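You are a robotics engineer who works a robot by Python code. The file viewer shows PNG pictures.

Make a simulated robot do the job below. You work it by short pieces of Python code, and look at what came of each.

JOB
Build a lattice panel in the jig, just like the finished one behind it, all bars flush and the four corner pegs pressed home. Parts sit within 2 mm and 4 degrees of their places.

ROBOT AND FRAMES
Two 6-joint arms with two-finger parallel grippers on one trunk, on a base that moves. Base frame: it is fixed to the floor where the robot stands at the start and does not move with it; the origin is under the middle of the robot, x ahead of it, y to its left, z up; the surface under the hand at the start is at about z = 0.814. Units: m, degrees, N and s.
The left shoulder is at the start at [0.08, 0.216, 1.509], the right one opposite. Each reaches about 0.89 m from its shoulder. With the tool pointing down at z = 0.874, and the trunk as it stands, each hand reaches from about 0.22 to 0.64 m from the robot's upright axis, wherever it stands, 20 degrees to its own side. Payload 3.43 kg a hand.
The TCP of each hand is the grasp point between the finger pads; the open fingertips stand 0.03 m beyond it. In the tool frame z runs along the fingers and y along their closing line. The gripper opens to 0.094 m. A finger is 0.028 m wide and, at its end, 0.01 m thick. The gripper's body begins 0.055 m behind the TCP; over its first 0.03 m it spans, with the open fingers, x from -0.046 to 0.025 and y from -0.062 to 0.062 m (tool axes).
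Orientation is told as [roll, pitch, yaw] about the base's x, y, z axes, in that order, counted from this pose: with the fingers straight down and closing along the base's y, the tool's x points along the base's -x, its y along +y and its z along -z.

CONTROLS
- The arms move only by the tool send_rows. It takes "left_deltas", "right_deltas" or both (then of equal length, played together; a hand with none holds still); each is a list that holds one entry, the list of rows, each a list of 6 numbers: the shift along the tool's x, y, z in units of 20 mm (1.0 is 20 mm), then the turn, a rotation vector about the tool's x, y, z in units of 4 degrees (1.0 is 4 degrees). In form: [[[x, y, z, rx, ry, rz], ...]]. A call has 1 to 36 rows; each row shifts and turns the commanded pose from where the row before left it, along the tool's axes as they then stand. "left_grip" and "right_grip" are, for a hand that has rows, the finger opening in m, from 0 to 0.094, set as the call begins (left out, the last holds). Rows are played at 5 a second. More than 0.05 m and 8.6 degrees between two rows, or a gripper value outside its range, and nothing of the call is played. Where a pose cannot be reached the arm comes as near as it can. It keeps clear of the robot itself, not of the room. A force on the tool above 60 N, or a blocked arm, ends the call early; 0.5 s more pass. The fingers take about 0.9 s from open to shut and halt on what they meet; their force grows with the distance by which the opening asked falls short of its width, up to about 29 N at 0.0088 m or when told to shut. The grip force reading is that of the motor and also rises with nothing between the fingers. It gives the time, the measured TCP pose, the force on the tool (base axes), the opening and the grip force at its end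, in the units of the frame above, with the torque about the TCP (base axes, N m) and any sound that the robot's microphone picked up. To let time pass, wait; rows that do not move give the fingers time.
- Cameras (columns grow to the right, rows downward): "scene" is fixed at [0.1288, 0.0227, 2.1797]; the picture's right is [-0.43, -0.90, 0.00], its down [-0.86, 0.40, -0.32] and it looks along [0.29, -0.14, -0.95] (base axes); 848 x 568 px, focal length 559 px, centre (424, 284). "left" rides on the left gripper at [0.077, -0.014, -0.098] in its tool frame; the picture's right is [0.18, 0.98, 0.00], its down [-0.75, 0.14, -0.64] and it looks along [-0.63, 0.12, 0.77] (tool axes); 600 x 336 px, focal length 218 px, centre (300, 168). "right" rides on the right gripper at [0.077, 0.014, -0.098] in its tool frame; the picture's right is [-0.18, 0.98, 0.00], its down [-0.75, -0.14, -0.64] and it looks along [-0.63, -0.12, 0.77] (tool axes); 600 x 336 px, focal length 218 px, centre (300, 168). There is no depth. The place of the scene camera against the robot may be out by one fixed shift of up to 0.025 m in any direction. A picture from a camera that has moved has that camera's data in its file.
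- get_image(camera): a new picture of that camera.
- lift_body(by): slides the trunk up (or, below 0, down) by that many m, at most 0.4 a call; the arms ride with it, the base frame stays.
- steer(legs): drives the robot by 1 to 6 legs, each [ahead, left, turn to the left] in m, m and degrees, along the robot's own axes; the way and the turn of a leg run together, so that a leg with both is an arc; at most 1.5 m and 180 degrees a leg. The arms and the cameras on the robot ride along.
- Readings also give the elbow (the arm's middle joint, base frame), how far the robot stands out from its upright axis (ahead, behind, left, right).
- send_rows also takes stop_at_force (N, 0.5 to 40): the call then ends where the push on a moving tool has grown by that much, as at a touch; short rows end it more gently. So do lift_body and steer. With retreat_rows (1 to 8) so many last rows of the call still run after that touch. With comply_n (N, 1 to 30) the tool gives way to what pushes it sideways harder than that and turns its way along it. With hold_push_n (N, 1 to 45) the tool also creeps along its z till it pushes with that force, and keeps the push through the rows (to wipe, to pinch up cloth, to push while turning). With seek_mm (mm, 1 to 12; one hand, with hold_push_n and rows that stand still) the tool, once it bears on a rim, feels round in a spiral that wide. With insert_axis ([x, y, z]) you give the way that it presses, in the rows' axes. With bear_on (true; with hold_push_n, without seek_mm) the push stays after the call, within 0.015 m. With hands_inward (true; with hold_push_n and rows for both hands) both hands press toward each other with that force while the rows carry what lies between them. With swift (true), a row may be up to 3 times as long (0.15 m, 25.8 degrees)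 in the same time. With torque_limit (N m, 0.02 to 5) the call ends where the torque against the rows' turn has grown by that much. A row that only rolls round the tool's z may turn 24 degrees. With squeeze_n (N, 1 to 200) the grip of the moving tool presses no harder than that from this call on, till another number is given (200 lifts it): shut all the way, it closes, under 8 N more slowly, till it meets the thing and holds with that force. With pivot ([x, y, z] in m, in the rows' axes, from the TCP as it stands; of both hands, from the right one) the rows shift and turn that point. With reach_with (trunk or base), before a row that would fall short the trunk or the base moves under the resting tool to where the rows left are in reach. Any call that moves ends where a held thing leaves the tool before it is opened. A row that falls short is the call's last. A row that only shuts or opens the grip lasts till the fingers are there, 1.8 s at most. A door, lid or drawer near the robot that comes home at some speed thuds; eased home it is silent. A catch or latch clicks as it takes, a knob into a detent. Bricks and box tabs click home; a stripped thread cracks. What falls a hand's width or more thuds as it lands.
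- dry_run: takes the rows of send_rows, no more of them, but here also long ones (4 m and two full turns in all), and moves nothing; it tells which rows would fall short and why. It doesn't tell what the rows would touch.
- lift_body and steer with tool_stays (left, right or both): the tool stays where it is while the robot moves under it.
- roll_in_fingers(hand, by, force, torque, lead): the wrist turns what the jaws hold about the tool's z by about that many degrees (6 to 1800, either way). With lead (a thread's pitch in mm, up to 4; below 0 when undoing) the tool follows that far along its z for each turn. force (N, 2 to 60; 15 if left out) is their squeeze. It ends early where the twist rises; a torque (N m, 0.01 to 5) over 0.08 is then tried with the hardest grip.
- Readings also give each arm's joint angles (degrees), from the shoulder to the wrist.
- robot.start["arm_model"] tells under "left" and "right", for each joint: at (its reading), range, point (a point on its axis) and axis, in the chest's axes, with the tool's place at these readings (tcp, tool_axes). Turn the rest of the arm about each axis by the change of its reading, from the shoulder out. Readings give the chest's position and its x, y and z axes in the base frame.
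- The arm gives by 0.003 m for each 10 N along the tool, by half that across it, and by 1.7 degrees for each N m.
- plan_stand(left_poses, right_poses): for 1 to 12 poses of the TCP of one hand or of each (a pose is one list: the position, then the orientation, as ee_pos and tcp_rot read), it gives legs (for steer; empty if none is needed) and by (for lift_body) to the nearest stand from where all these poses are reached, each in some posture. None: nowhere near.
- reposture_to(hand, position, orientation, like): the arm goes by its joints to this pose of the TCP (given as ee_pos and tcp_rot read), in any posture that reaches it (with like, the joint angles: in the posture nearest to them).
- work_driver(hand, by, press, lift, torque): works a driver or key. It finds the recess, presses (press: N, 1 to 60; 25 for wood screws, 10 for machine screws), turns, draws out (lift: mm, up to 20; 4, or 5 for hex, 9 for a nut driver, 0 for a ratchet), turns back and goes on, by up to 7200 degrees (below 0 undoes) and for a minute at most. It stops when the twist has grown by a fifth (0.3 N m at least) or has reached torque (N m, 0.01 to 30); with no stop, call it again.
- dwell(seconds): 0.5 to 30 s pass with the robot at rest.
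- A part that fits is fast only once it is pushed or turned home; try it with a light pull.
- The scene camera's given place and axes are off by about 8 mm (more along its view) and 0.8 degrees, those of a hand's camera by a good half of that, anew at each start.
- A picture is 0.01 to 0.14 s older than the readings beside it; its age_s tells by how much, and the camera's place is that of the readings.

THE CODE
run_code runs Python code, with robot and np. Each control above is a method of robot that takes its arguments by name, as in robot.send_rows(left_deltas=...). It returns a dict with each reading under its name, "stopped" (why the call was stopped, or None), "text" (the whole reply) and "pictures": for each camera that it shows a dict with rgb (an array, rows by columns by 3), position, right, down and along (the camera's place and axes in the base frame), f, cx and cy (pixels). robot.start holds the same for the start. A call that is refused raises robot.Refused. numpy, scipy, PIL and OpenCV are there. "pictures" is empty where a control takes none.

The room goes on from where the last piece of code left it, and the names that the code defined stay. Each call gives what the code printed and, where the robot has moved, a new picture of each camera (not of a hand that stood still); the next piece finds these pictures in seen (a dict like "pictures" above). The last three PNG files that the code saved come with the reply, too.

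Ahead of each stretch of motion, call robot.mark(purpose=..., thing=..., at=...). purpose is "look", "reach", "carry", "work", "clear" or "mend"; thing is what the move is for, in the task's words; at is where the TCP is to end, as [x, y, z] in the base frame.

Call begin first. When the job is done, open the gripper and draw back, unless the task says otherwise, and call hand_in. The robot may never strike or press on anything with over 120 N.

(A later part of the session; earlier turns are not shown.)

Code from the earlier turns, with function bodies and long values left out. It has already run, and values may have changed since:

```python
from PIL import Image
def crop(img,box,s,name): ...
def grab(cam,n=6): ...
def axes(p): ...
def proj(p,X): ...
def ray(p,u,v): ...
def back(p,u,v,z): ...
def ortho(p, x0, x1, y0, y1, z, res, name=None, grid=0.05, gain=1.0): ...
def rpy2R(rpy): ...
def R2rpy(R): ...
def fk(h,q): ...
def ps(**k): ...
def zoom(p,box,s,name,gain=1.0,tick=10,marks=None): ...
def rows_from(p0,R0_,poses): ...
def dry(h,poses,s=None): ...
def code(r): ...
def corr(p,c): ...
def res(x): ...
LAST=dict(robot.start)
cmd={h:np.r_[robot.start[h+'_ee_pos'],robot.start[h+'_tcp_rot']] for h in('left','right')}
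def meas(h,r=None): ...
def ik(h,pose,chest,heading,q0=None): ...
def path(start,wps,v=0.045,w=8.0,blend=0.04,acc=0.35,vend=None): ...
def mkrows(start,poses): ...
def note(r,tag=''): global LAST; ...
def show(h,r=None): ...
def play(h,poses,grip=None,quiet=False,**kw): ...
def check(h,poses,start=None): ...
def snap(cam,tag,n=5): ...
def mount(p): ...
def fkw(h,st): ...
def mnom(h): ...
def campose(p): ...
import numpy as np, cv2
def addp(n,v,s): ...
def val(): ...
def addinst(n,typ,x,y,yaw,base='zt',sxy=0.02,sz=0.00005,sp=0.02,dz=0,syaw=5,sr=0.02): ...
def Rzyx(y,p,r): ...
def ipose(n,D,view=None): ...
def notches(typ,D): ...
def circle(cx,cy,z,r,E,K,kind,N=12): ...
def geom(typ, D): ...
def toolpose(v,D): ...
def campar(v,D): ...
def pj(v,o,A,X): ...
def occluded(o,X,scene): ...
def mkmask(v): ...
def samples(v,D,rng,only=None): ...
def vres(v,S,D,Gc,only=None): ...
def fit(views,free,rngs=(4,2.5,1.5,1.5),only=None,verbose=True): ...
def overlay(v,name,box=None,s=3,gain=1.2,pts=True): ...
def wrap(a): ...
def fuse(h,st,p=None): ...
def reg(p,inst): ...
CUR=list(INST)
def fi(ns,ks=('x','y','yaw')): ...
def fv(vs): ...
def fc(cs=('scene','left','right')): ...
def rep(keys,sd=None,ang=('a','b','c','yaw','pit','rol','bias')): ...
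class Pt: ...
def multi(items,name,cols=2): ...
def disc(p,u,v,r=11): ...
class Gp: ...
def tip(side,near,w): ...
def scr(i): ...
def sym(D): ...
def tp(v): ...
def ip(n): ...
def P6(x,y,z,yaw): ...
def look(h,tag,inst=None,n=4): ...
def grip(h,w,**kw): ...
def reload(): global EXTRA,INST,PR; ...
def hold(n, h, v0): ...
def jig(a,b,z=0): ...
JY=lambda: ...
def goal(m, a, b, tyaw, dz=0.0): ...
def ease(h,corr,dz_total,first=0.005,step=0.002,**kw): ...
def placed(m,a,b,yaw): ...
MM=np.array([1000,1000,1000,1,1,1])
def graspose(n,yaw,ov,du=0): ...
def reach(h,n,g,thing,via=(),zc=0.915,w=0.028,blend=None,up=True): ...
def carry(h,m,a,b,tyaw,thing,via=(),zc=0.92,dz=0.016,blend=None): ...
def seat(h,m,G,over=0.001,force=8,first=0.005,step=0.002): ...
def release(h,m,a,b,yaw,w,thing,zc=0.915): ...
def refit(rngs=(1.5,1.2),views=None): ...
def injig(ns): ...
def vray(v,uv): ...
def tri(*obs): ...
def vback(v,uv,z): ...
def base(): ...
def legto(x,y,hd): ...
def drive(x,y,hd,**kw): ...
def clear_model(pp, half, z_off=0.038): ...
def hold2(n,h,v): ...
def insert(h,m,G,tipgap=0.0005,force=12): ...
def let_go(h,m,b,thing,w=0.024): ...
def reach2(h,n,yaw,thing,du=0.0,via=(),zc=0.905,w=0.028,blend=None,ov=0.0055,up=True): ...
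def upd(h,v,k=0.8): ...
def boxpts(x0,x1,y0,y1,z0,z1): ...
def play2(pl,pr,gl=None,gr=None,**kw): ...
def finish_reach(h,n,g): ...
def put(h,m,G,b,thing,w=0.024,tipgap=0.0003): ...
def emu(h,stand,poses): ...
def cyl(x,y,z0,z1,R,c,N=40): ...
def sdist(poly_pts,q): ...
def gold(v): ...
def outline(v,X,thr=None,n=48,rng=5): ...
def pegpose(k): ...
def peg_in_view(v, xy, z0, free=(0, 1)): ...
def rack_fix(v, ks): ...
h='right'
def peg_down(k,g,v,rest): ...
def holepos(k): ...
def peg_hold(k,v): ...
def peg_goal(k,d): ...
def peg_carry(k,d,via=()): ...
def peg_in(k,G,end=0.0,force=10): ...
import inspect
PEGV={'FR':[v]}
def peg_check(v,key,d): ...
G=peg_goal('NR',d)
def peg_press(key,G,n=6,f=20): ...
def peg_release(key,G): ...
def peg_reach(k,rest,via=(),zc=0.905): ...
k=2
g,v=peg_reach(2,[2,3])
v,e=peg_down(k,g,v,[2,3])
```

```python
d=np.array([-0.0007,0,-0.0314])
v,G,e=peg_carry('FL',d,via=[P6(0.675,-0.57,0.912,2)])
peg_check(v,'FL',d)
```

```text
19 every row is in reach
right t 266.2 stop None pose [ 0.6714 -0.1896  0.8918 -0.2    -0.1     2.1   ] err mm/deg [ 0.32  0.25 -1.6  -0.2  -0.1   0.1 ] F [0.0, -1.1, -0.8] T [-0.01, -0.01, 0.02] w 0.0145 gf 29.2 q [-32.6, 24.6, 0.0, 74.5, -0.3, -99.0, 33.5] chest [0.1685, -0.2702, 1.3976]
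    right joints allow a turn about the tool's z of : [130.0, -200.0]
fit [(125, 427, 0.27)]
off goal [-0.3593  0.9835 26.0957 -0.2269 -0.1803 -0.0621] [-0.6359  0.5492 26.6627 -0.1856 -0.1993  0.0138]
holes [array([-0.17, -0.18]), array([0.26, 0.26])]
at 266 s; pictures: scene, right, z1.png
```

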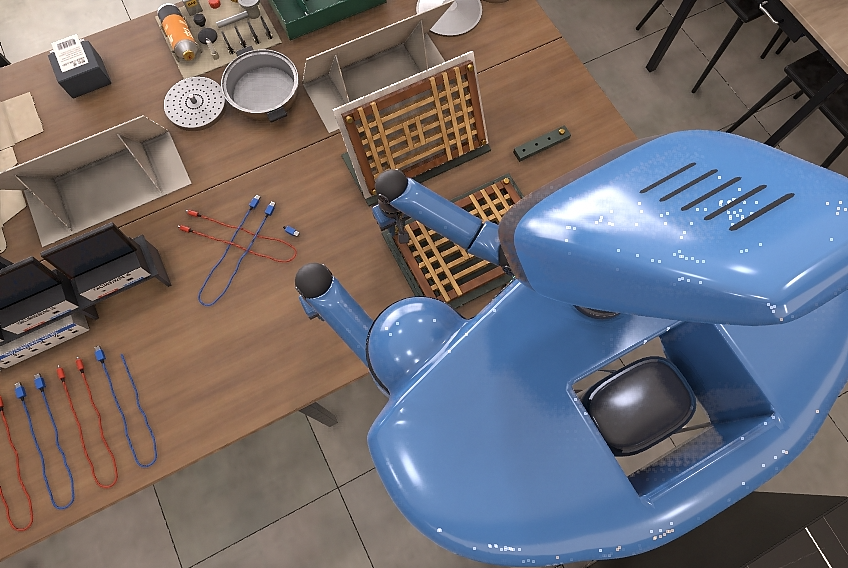

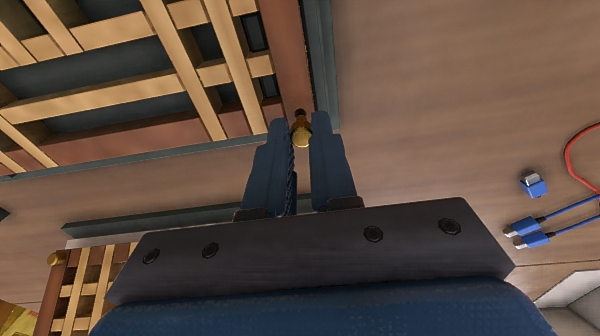

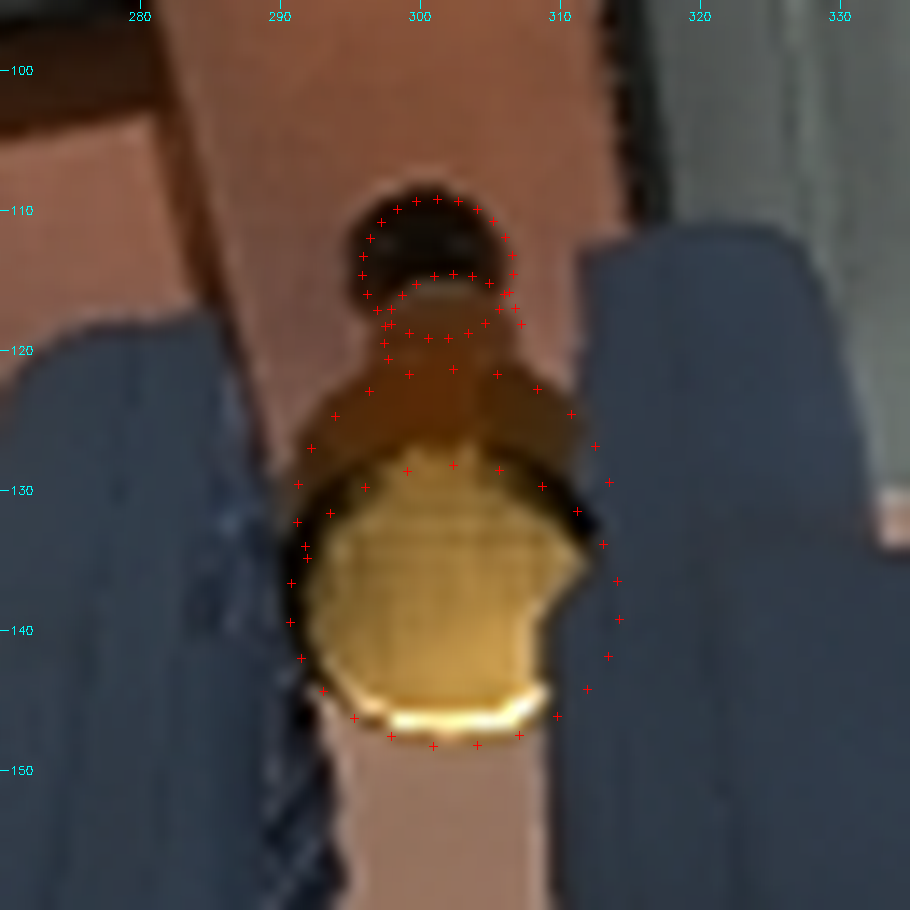

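```python
robot.mark(purpose='work',thing='corner peg',at=G[:3].tolist())
r,v,e=peg_in('FL',G,end=0.004,force=10)
if e[2]<8.5 and np.abs(e[:2]).max()<1.3:
    r,v,e=peg_press('FL',G)
```

```text
right t 269.0 stop None pose [ 0.6706 -0.1895  0.8723 -0.1    -0.3     2.    ] err mm/deg [-0.48  0.35  2.9  -0.1  -0.3   0.  ] F [-0.1, 0.0, 5.3] T [0.03, 0.0, -0.02] w 0.0145 gf 29.4 q [-32.5, 24.5, 0.0, 71.1, -0.2, -95.4, 33.3] chest [0.1679, -0.2702, 1.3976]
    left_mean force : [-0.31, 0.08, -0.12]
    right_mean force : [-0.37, 0.13, 5.61]
    right joints allow a turn about the tool's z of : [130.0, -200.0]
fit [(126, 383, 0.3)]
off goal [ 0.1817 -0.1787  6.5361 -0.1363 -0.2574 -0.0554] [-0.4745  0.3188  7.0846 -0.0849 -0.3135  0.031 ]
['right_ee_pos: [0.6715, -0.1893, 0.8654]', 'right_force: [-2.3, -1.5, 18.6]', 'right_mean force: [-1.37, -0.29, 12.56]', 'right_gripper_width: 0.0145', 'heard: snap'] None
fit [(127, 369, 0.3)]
off goal [ 0.5058 -0.1707  0.1937 -0.1452 -0.3598 -0.079 ] [-0.2051  0.0844  0.0763 -0.1003 -0.4339  0.0015]
at 270 s; pictures: scene, right, z1.png
```

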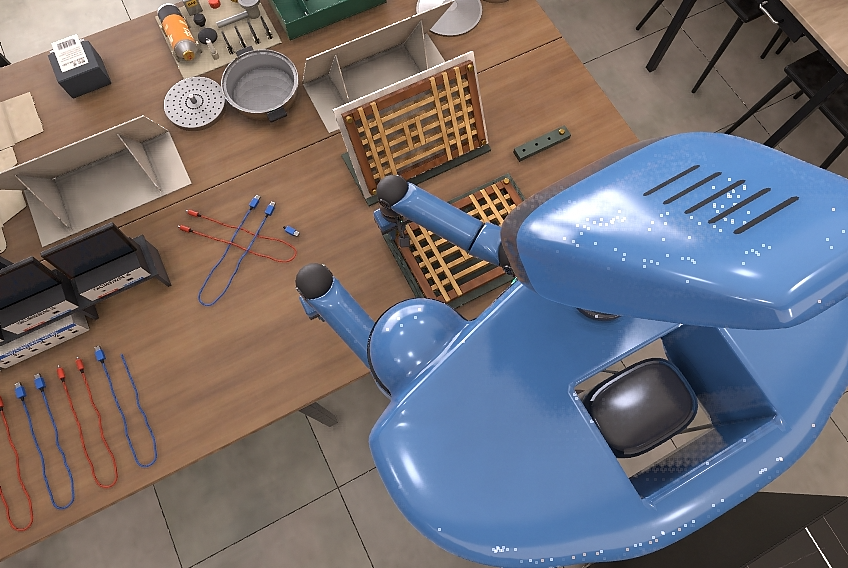

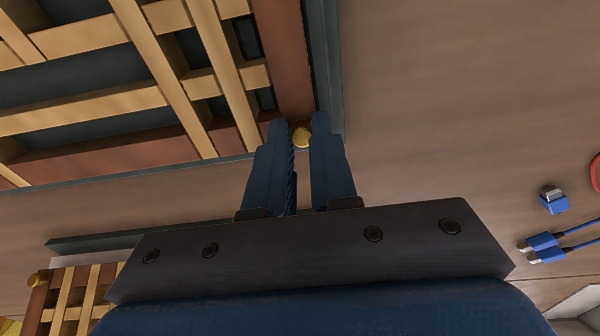

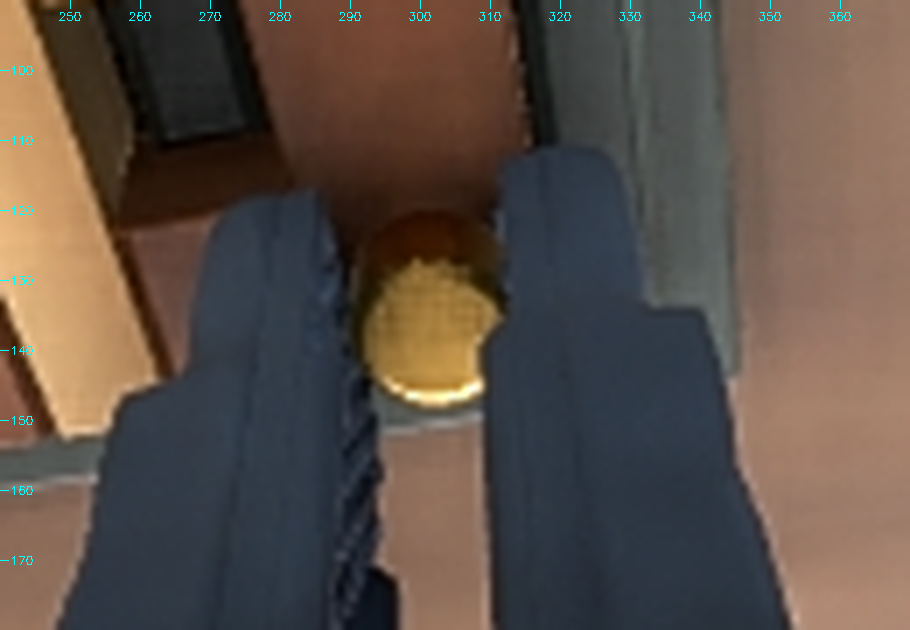

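```python
v=peg_release('FL',G)
assert LAST['right_gripper_width']>0.027
k=3; g,v=peg_reach(3,[3],via=[P6(0.675,-0.57,0.908,2)],zc=0.908)
```

```text
right t 272.4 stop None pose [ 0.6717 -0.1887  0.8668 -0.3     0.1     2.    ] err mm/deg [ 0.62  1.15 -2.6  -0.3   0.1   0.  ] F [0.5, -0.4, 0.9] T [0.03, 0.04, -0.03] w 0.0285 gf 0.1 q [-32.5, 25.0, 0.0, 69.3, -0.2, -94.5, 33.4] chest [0.1696, -0.2701, 1.3969]
    left_mean force : [0.11, 0.09, 0.08]
    right_mean force : [-0.7, -0.27, -0.05]
    right joints allow a turn about the tool's z of : [130.0, -200.0]
fit [(128, 357, 0.35)]
off goal [ 1.1687  0.1778  0.2092 -0.3265  0.118  -0.0586] [ 0.9924  0.8753  0.8785 -0.287   0.0558 -0.0329]
18 every row is in reach
right t 276.5 stop None pose [ 0.7622 -0.755   0.8628  0.1    -0.1     2.    ] err mm/deg [ 0.25 -0.97 -4.9   0.1  -0.1   0.  ] F [0.2, -0.1, -0.9] T [0.02, 0.0, -0.03] w 0.0285 gf 0.0 q [31.4, 39.6, 0.0, 44.0, 0.0, -83.5, -30.5] chest [0.1695, -0.2704, 1.3969]
    right joints allow a turn about the tool's z of : [200.0, -140.0]
rack fix [(3, 48)] [ 0.05 -0.19 -1.58] 0.36
[ 0.1033 -0.5861  9.5744 -0.0046 -0.0922 -0.017 ]
at 276 s; pictures: scene, right, z0.png, z1.png
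```

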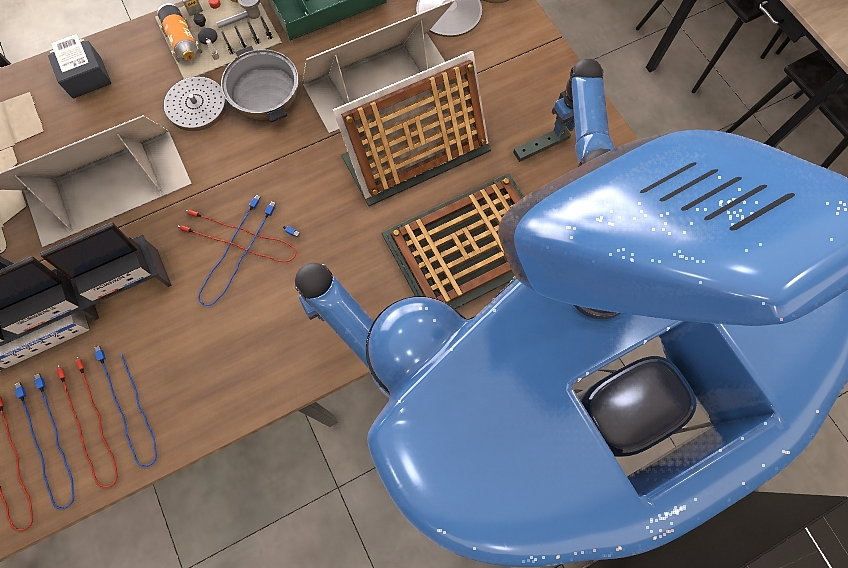

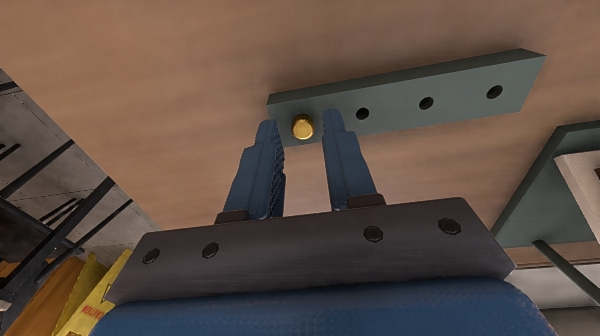

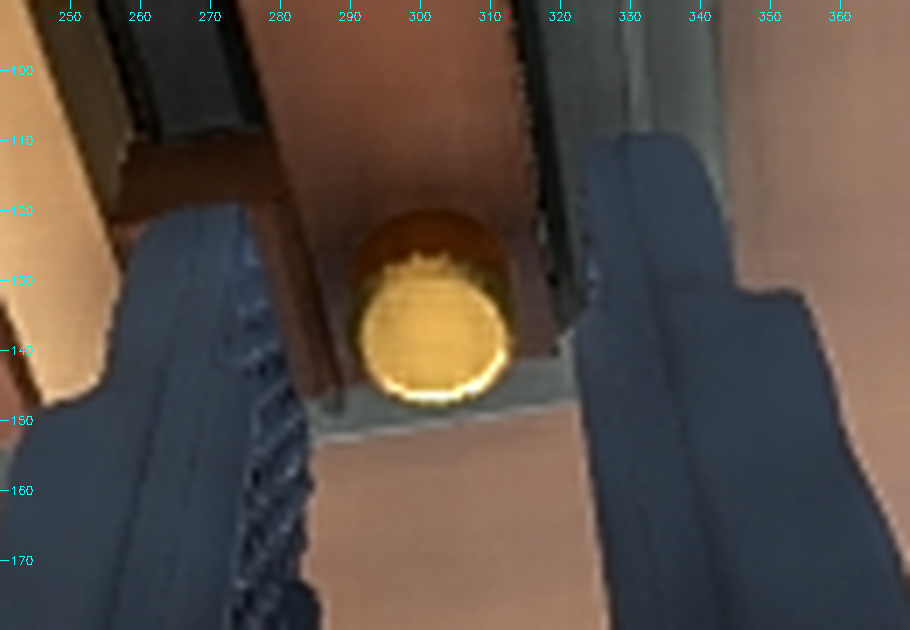

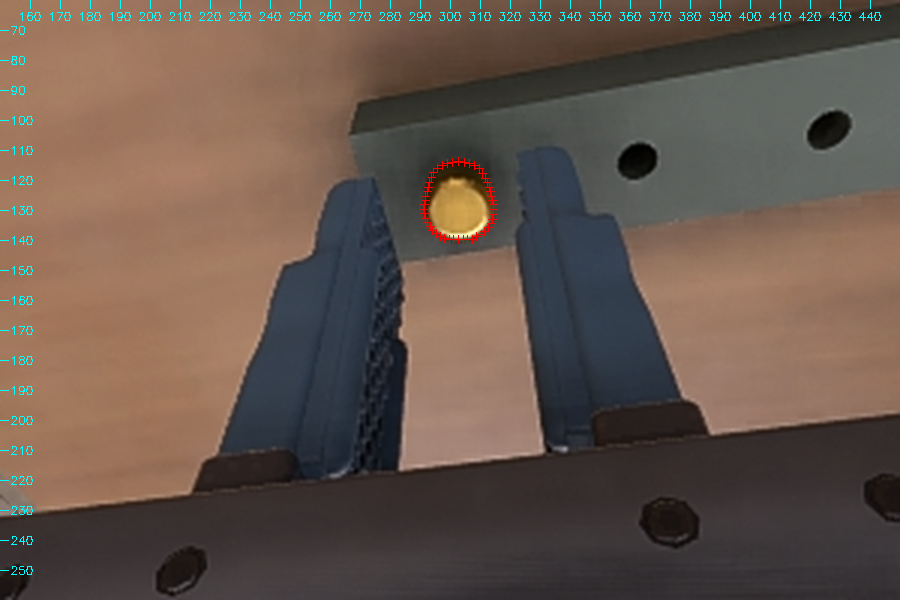

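```python
cmd[h][2]=tp(v)[2]
v,e=peg_down(k,g,v,[3])
if np.abs(e[:2]).max()<1.3 and abs(e[2])<1.0:
    p0=np.array(LAST['right_ee_pos']); grip(h,0.0); d=peg_hold(k,v); sh=np.array(LAST['right_ee_pos'])-p0; print('shift at grip',sh*1000)
    v2=look(h,'P3_held'); zoom(v2,(270,95,335,160),14,'z1.png',1.3)
```

```text
right t 277.4 stop None pose [ 0.7627 -0.7537  0.8524  0.     -0.2     2.    ] err mm/deg [ 0.75  0.33 -0.3   0.   -0.2   0.  ] F [0.1, 0.3, -0.3] T [-0.02, 0.01, -0.02] w 0.0285 gf 0.0 q [31.3, 40.3, 0.0, 40.9, 0.0, -81.1, -30.4] chest [0.1696, -0.2704, 1.3969]
    right joints allow a turn about the tool's z of : [200.0, -140.0]
rack fix [(3, 48)] [ 0.65 -0.37 -1.63] 0.42
off grasp [ 0.7745  0.643  -0.4804 -0.0225 -0.1357 -0.0214]
right t 278.1 stop None pose [ 0.763  -0.7539  0.8525  0.     -0.2     2.    ] err mm/deg [ 0.74 -0.13 -0.01  0.   -0.17  0.01] F [0.7, -0.5, 0.4] T [0.03, 0.02, -0.03] w 0.0146 gf 28.7 q [31.3, 40.4, 0.0, 40.8, 0.0, -81.0, -30.4] chest [0.1696, -0.2704, 1.3969]
    left_mean force : [0.27, 0.22, 0.15]
    right_mean force : [-0.01, -0.27, -0.17]
    right joints allow a turn about the tool's z of : [200.0, -140.0]
peg in hand mm [ -0.8701   0.     -31.2178]
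shift at grip [ 0.3 -0.2  0.1]
at 278 s; pictures: scene, right, z1.png
```

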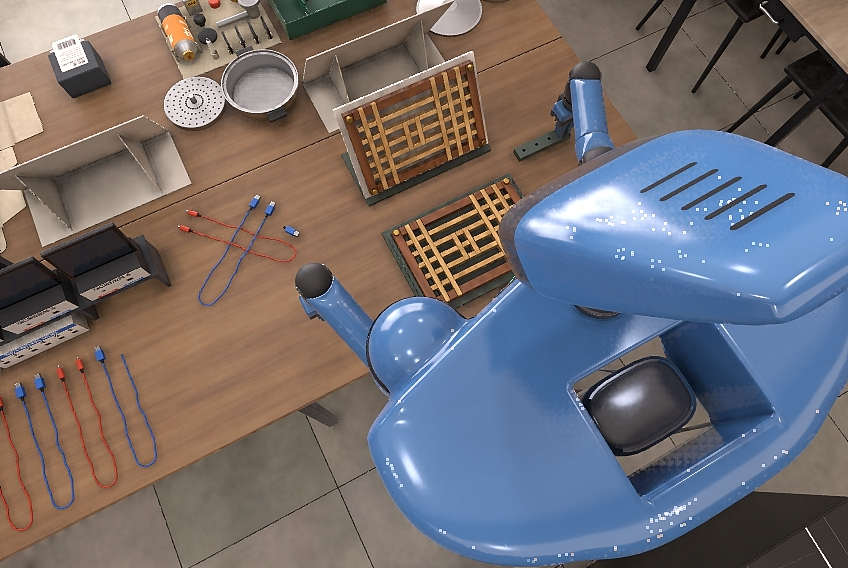

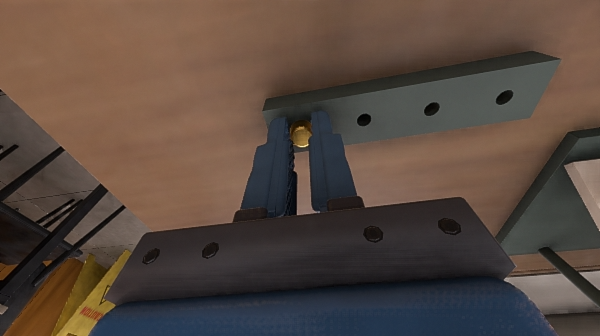

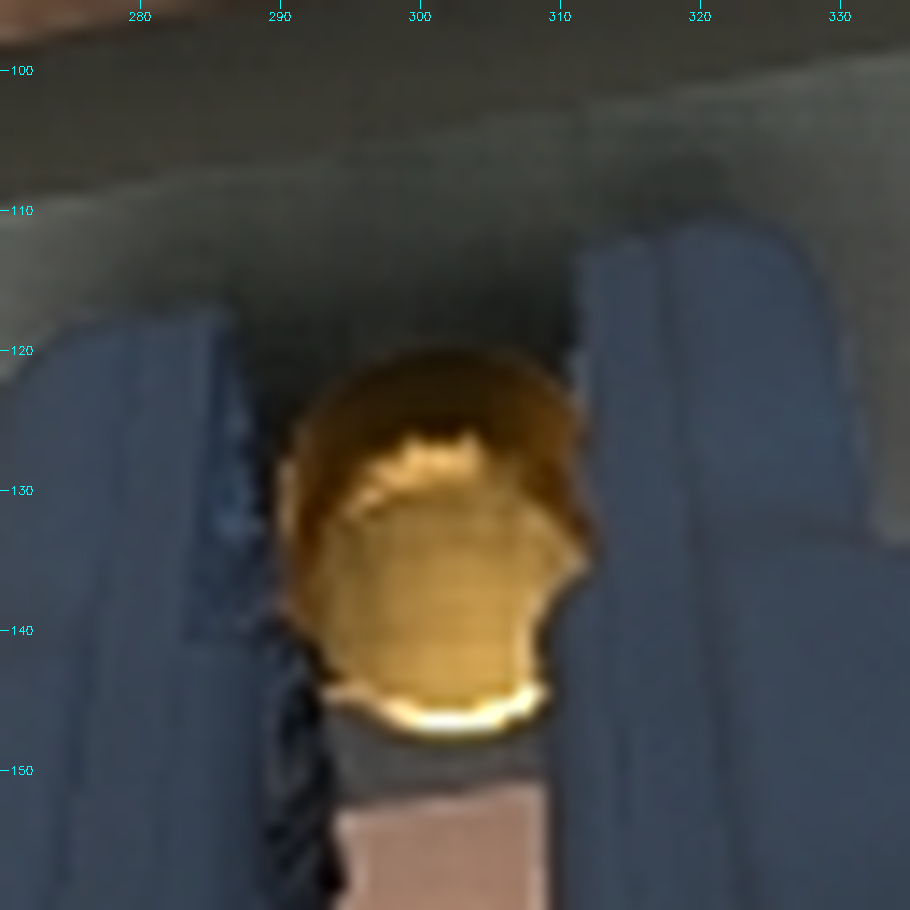

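```python
d=np.array([-0.0008,0,-0.0314])
v,G,e=peg_carry('NL',d)
peg_check(v,'NL',d)
```

```text
21 every row is in reach
right t 282.8 stop None pose [ 0.453  -0.1993  0.8962  0.1    -0.2     2.    ] err mm/deg [-2.06 -1.76  2.8   0.1  -0.2   0.  ] F [-1.0, 0.9, 0.3] T [0.01, 0.01, 0.0] w 0.0146 gf 28.5 q [-52.8, -1.1, 0.0, 109.8, -0.1, -108.7, 53.7] chest [0.1695, -0.2703, 1.3969]
    right joints allow a turn about the tool's z of : [110.0, -220.0]
fit [(132, 503, 0.4)]
off goal [-2.2252 -0.6998 30.3228 -0.0804 -0.1581 -0.0553] [-2.1006 -1.0668 30.6525 -0.0035 -0.1229 -0.002 ]
holes [array([ 0.08, -0.19]), array([-0.13,  0.29])]
at 283 s; pictures: scene, right, z1.png
```

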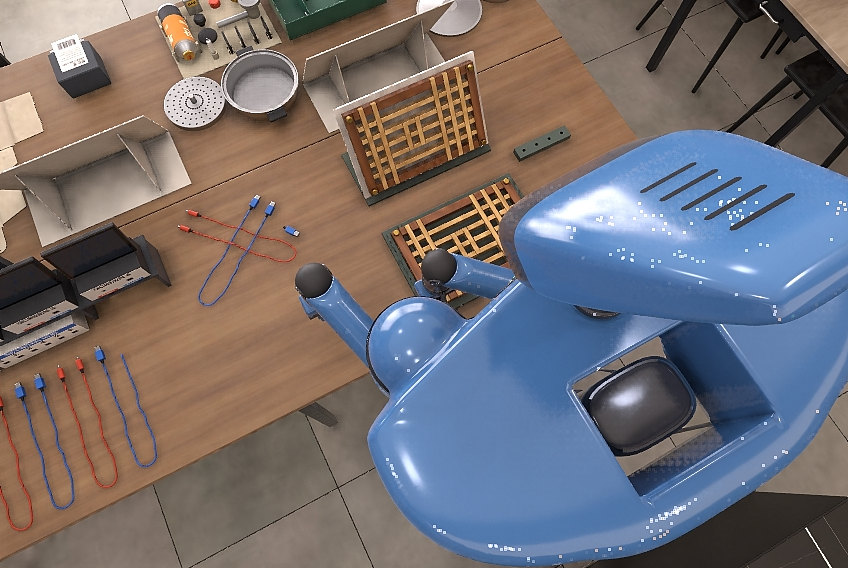

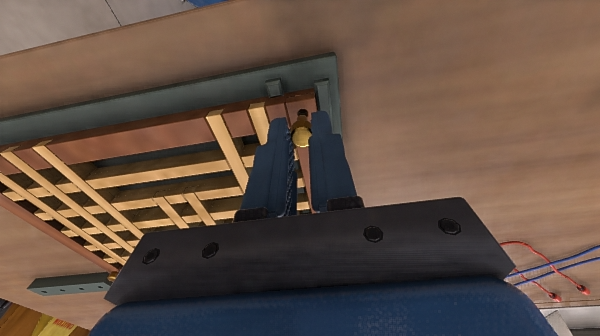

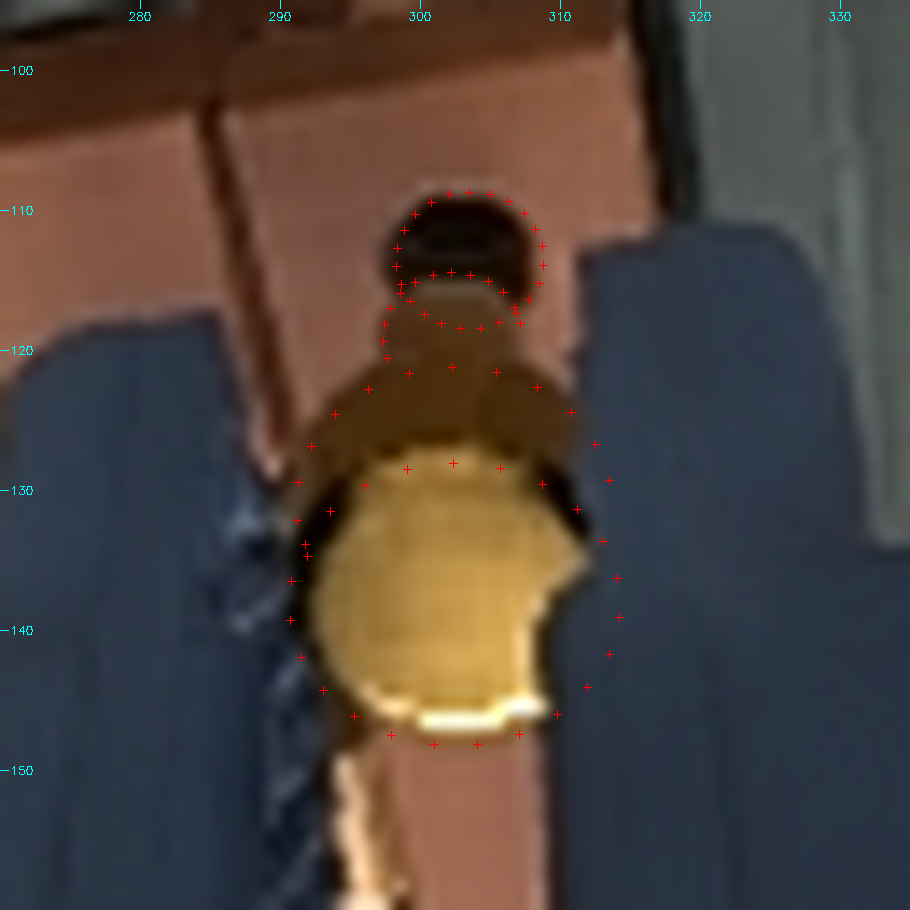

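```python
G=G+np.array([0.0002,-0.0002,0,0,0,0])
robot.mark(purpose='work',thing='corner peg',at=G[:3].tolist())
r,v,e=peg_in('NL',G,end=0.004,force=10)
if e[2]<8.5 and np.abs(e[:2]).max()<1.3:
    r,v,e=peg_press('NL',G)
```

```text
right t 285.9 stop None pose [ 0.4561 -0.1974  0.8729  0.1    -0.3     1.9   ] err mm/deg [ 0.84  0.34  3.5   0.1  -0.3  -0.1 ] F [-0.8, 0.3, 8.5] T [0.0, 0.02, 0.01] w 0.0146 gf 28.9 q [-52.4, -1.5, 0.0, 106.1, -0.1, -104.4, 53.3] chest [0.1681, -0.2705, 1.3972]
    left_mean force : [0.26, 0.05, 0.16]
    right_mean force : [-0.43, 0.36, 8.56]
    right joints allow a turn about the tool's z of : [120.0, -220.0]
fit [(133, 475, 0.44)]
off goal [ 0.2841 -0.2471  7.5794  0.0179 -0.3383 -0.0605] [ 0.4111 -0.4008  7.7837  0.0847 -0.2619 -0.0398]
['right_ee_pos: [0.4541, -0.198, 0.8664]', 'right_force: [-3.1, -0.8, 17.7]', 'right_mean force: [-2.23, -0.04, 13.02]', 'right_gripper_width: 0.0146', 'heard: snap'] None
fit [(134, 461, 0.49)]
off goal [-0.2139  0.0193  0.7731  0.0709 -0.2007 -0.0335] [-1.1267  0.0965  0.8217  0.1184 -0.1289 -0.0408]
at 287 s; pictures: scene, right, z1.png
```

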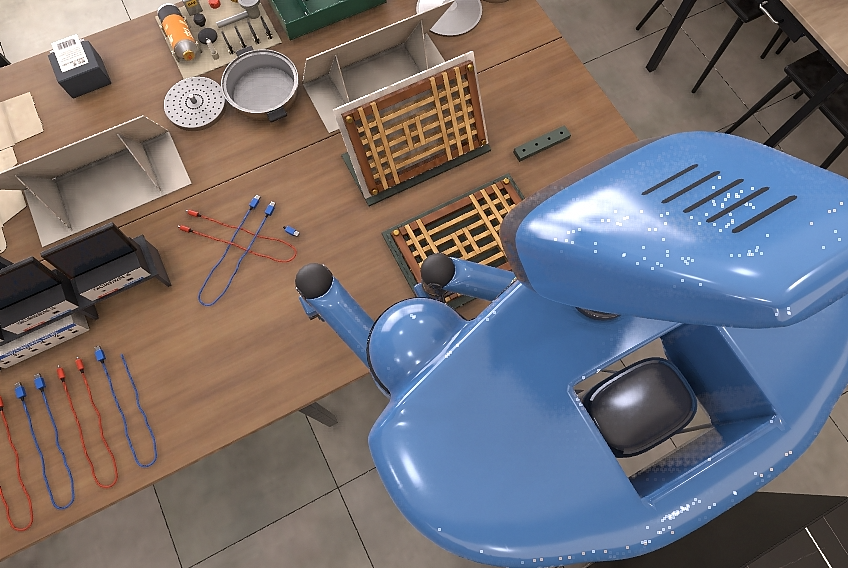

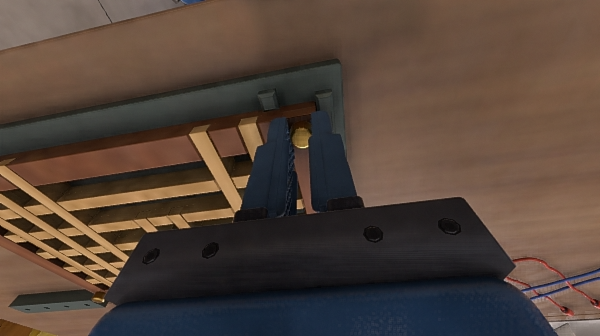

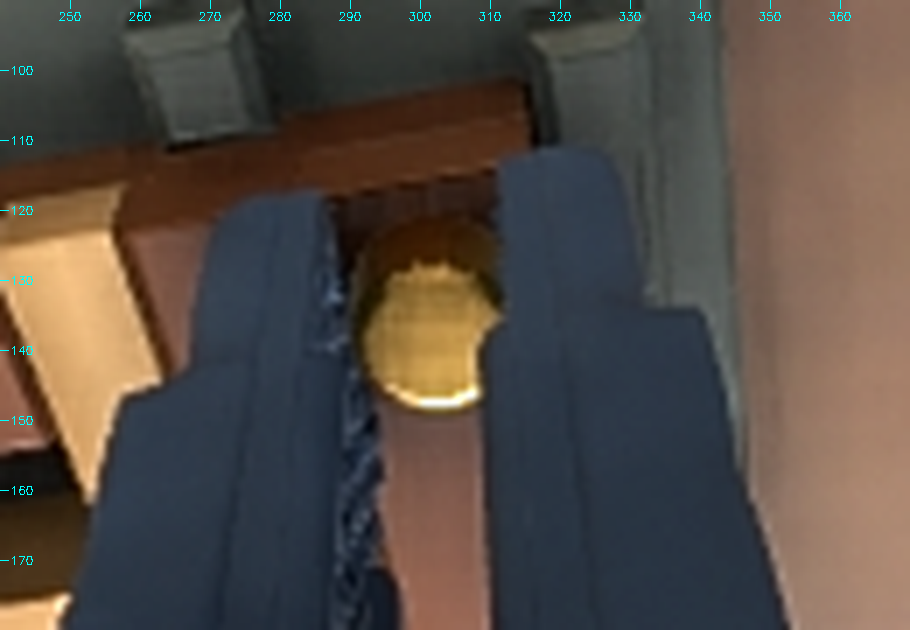

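```python
v=peg_release('NL',G)
c=cmd[h].copy()
for tgt in ([0.43,-0.36,0.96],[0.45,-0.36,0.98],[0.47,-0.40,0.97],[0.50,-0.36,0.99],[0.45,-0.3,0.96]):
    pp=path(c,[np.r_[c[:2],0.915,c[3:]],P6(*tgt,2)],blend=0.025); print(tgt,len(pp),check(h,pp)[:260])
```

```text
right t 289.1 stop None pose [ 0.4544 -0.198   0.8662  0.1     0.1     2.1   ] err mm/deg [-0.86 -0.26 -3.2   0.1   0.1   0.1 ] F [0.1, -0.8, -0.2] T [0.01, 0.01, 0.01] w 0.0294 gf 0.0 q [-52.3, -1.6, 0.0, 104.9, 0.2, -103.3, 53.3] chest [0.1694, -0.2704, 1.3968]
    left_mean force : [0.4, 0.28, -0.09]
    right_mean force : [-0.4, 0.14, 0.45]
    right joints allow a turn about the tool's z of : [110.0, -220.0]
fit [(135, 447, 0.46)]
off goal [ 0.1046 -0.1192  0.3154  0.0949  0.0457 -0.0293] [-0.4092 -0.3692  0.6487  0.119   0.1305  0.0183]
[0.43, -0.36, 0.96] 8 right hand would fall short: row 5, 6 (row 5: joint 5 at its end (1 is at the shoulder); short by 0.033 m and 0.0 degrees; the last pose is in reach with the trunk moved by 0.05 m; with reach_with the robot looks for a place from which the rows are in reach)
[0.45, -0.36, 0.98] 8 right hand would fall short: row 4, 5, 6, 7 (row 4: joint 5 at its end (1 is at the shoulder); short by 0.023 m and 0.0 degrees; the last pose is in reach with the trunk moved by 0.05 m; with reach_with the robot looks for a place from which the rows are in re
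[0.47, -0.4, 0.97] 9 right hand would fall short: row 5, 6, 7, 9 (row 5: joint 5 at its end (1 is at the shoulder); short by 0.044 m and 0.0 degrees; the last pose is in reach with the trunk moved by 0.05 m; with reach_with the robot looks for a place from which the rows are in re
[0.5, -0.36, 0.99] 9 right hand would fall short: row 4, 5, 6, 7, 8 (row 4: joint 5 at its end (1 is at the shoulder); short by 0.011 m and 0.0 degrees; the last pose is in reach with the trunk moved by 0.1 m; with reach_with the robot looks for a place from which the rows are in 
[0.45, -0.3, 0.96] 7 right hand would fall short: row 4, 5, 6 (row 4: joint 5 at its end (1 is at the shoulder); short by 0.011 m and 0.0 degrees; the last pose is in reach with the trunk moved by 0.05 m; with reach_with the robot looks for a place from which the rows are in reach
at 289 s; pictures: scene, right, z0.png
```

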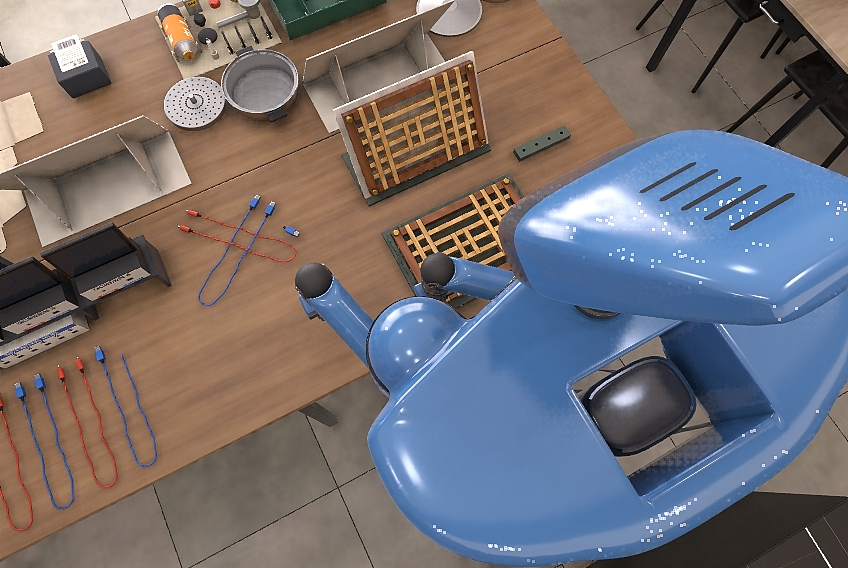

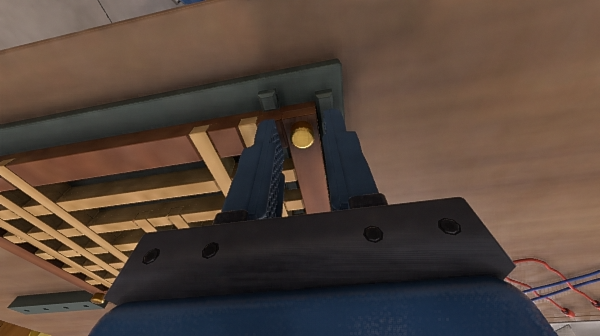

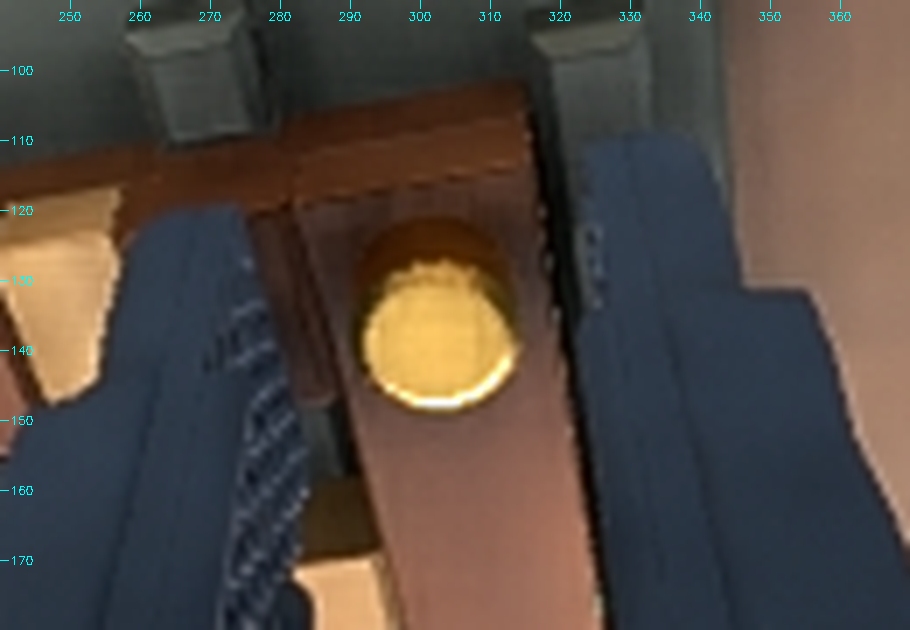

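```python
vl=look('left','final_left0',n=8); Image.fromarray(np.clip(vl['rgb'].astype(float)*1.2,0,255).astype(np.uint8)).resize((1200,672),Image.LANCZOS).save('z1.png')
for tgt in ([0.42,-0.36,0.97,0,-22,2],[0.44,-0.36,0.98,0,-25,2],[0.42,-0.40,0.96,0,-25,2],[0.40,-0.36,0.96,0,-20,2]):
    pp=path(c,[np.r_[c[:2],0.915,c[3:]],np.array(tgt,float)],blend=0.025); print(tgt,len(pp),check(h,pp)[:260])
```

```text
[0.42, -0.36, 0.97, 0, -22, 2] 8 every row is in reach
[0.44, -0.36, 0.98, 0, -25, 2] 8 every row is in reach
[0.42, -0.4, 0.96, 0, -25, 2] 9 every row is in reach
[0.4, -0.36, 0.96, 0, -20, 2] 8 right hand would fall short: row 8 (row 8: the arm would meet the robot's body; short by 0.007 m and 1.0 degrees; no clear posture reaches the last pose from here; it does with the base -0.071 m ahead and 0.071 to the left; it does with the tool turned by [-1.
at 289 s; pictures: scene, z1.png
```

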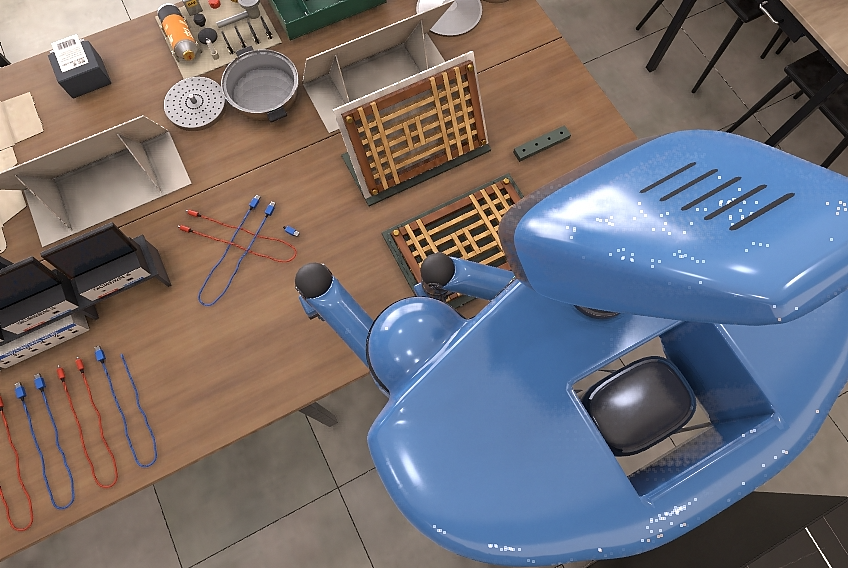

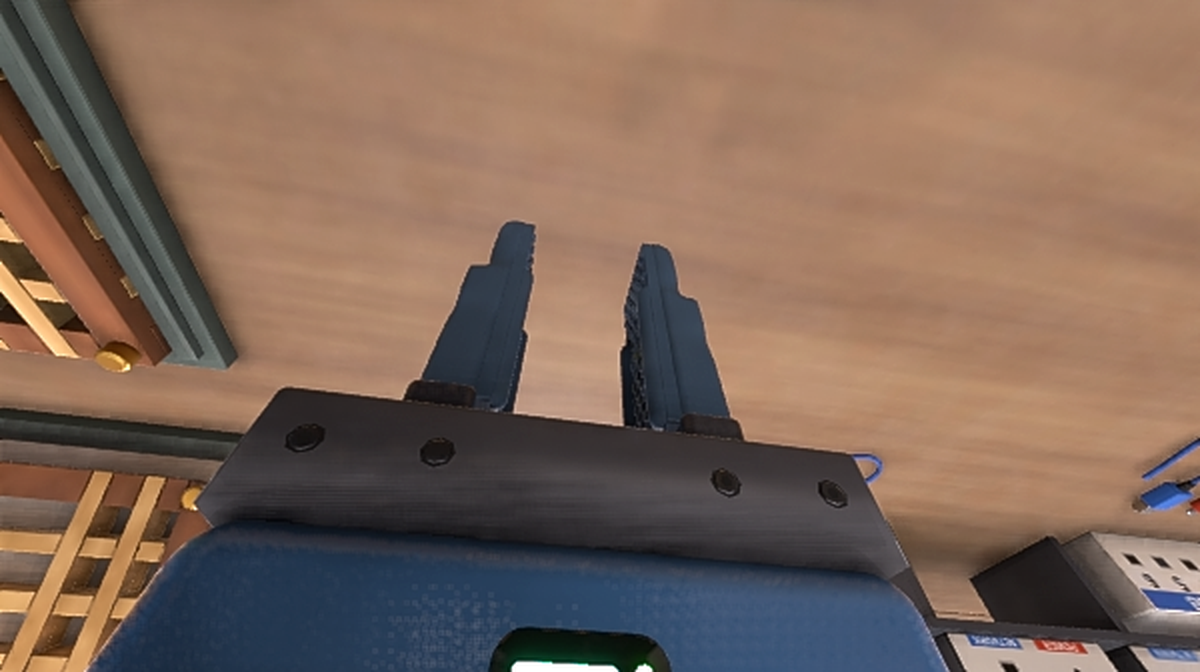

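```python
tgt=np.array([0.44,-0.36,0.98,0,-25,2.])
pp=path(c,[np.r_[c[:2],0.915,c[3:]],tgt],blend=0.025); print(np.round(pp,3))
robot.mark(purpose='clear',thing='lattice panel',at=tgt[:3].tolist())
r=play(h,pp,grip=0.04)
vf=look(h,'final_right',n=10)
Image.fromarray(np.clip(vf['rgb'].astype(float)*1.2,0,255).astype(np.uint8)).crop((90,20,510,260)).resize((1470,840),Image.LANCZOS).save('z1.png')
s=snap('scene','final_scene',8); zoom(s,(320,40,600,320),3.6,'z2.png',1.1,tick=20)
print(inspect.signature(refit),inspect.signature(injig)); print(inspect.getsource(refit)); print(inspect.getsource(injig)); print(CUR)
```

```text
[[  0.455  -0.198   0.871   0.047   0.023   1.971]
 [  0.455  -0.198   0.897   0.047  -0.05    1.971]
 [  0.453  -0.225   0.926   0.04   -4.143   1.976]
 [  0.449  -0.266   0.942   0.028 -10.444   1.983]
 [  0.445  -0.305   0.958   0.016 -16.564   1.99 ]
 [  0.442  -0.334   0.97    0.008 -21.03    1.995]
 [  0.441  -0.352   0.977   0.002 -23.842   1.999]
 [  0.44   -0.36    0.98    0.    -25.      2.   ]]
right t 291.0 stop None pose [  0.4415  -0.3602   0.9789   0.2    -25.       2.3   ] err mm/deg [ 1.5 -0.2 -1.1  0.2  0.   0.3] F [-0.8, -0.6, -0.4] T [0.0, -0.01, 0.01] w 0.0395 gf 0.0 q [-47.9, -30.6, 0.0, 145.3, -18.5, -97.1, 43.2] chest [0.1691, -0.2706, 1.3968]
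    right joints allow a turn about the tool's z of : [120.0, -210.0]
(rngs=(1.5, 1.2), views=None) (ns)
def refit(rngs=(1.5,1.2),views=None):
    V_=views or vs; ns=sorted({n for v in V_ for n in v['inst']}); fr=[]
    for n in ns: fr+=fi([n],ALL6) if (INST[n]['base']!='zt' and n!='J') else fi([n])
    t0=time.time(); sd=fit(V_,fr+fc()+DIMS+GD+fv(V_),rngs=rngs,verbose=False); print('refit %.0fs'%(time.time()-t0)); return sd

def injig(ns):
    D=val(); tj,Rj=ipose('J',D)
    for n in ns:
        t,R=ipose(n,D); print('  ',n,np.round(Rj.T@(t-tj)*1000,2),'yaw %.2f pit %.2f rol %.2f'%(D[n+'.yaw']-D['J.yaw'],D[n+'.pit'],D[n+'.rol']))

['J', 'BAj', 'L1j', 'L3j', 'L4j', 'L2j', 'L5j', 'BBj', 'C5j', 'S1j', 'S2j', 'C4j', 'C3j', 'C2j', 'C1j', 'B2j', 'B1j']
at 291 s; pictures: scene, right, z1.png, z2.png
```

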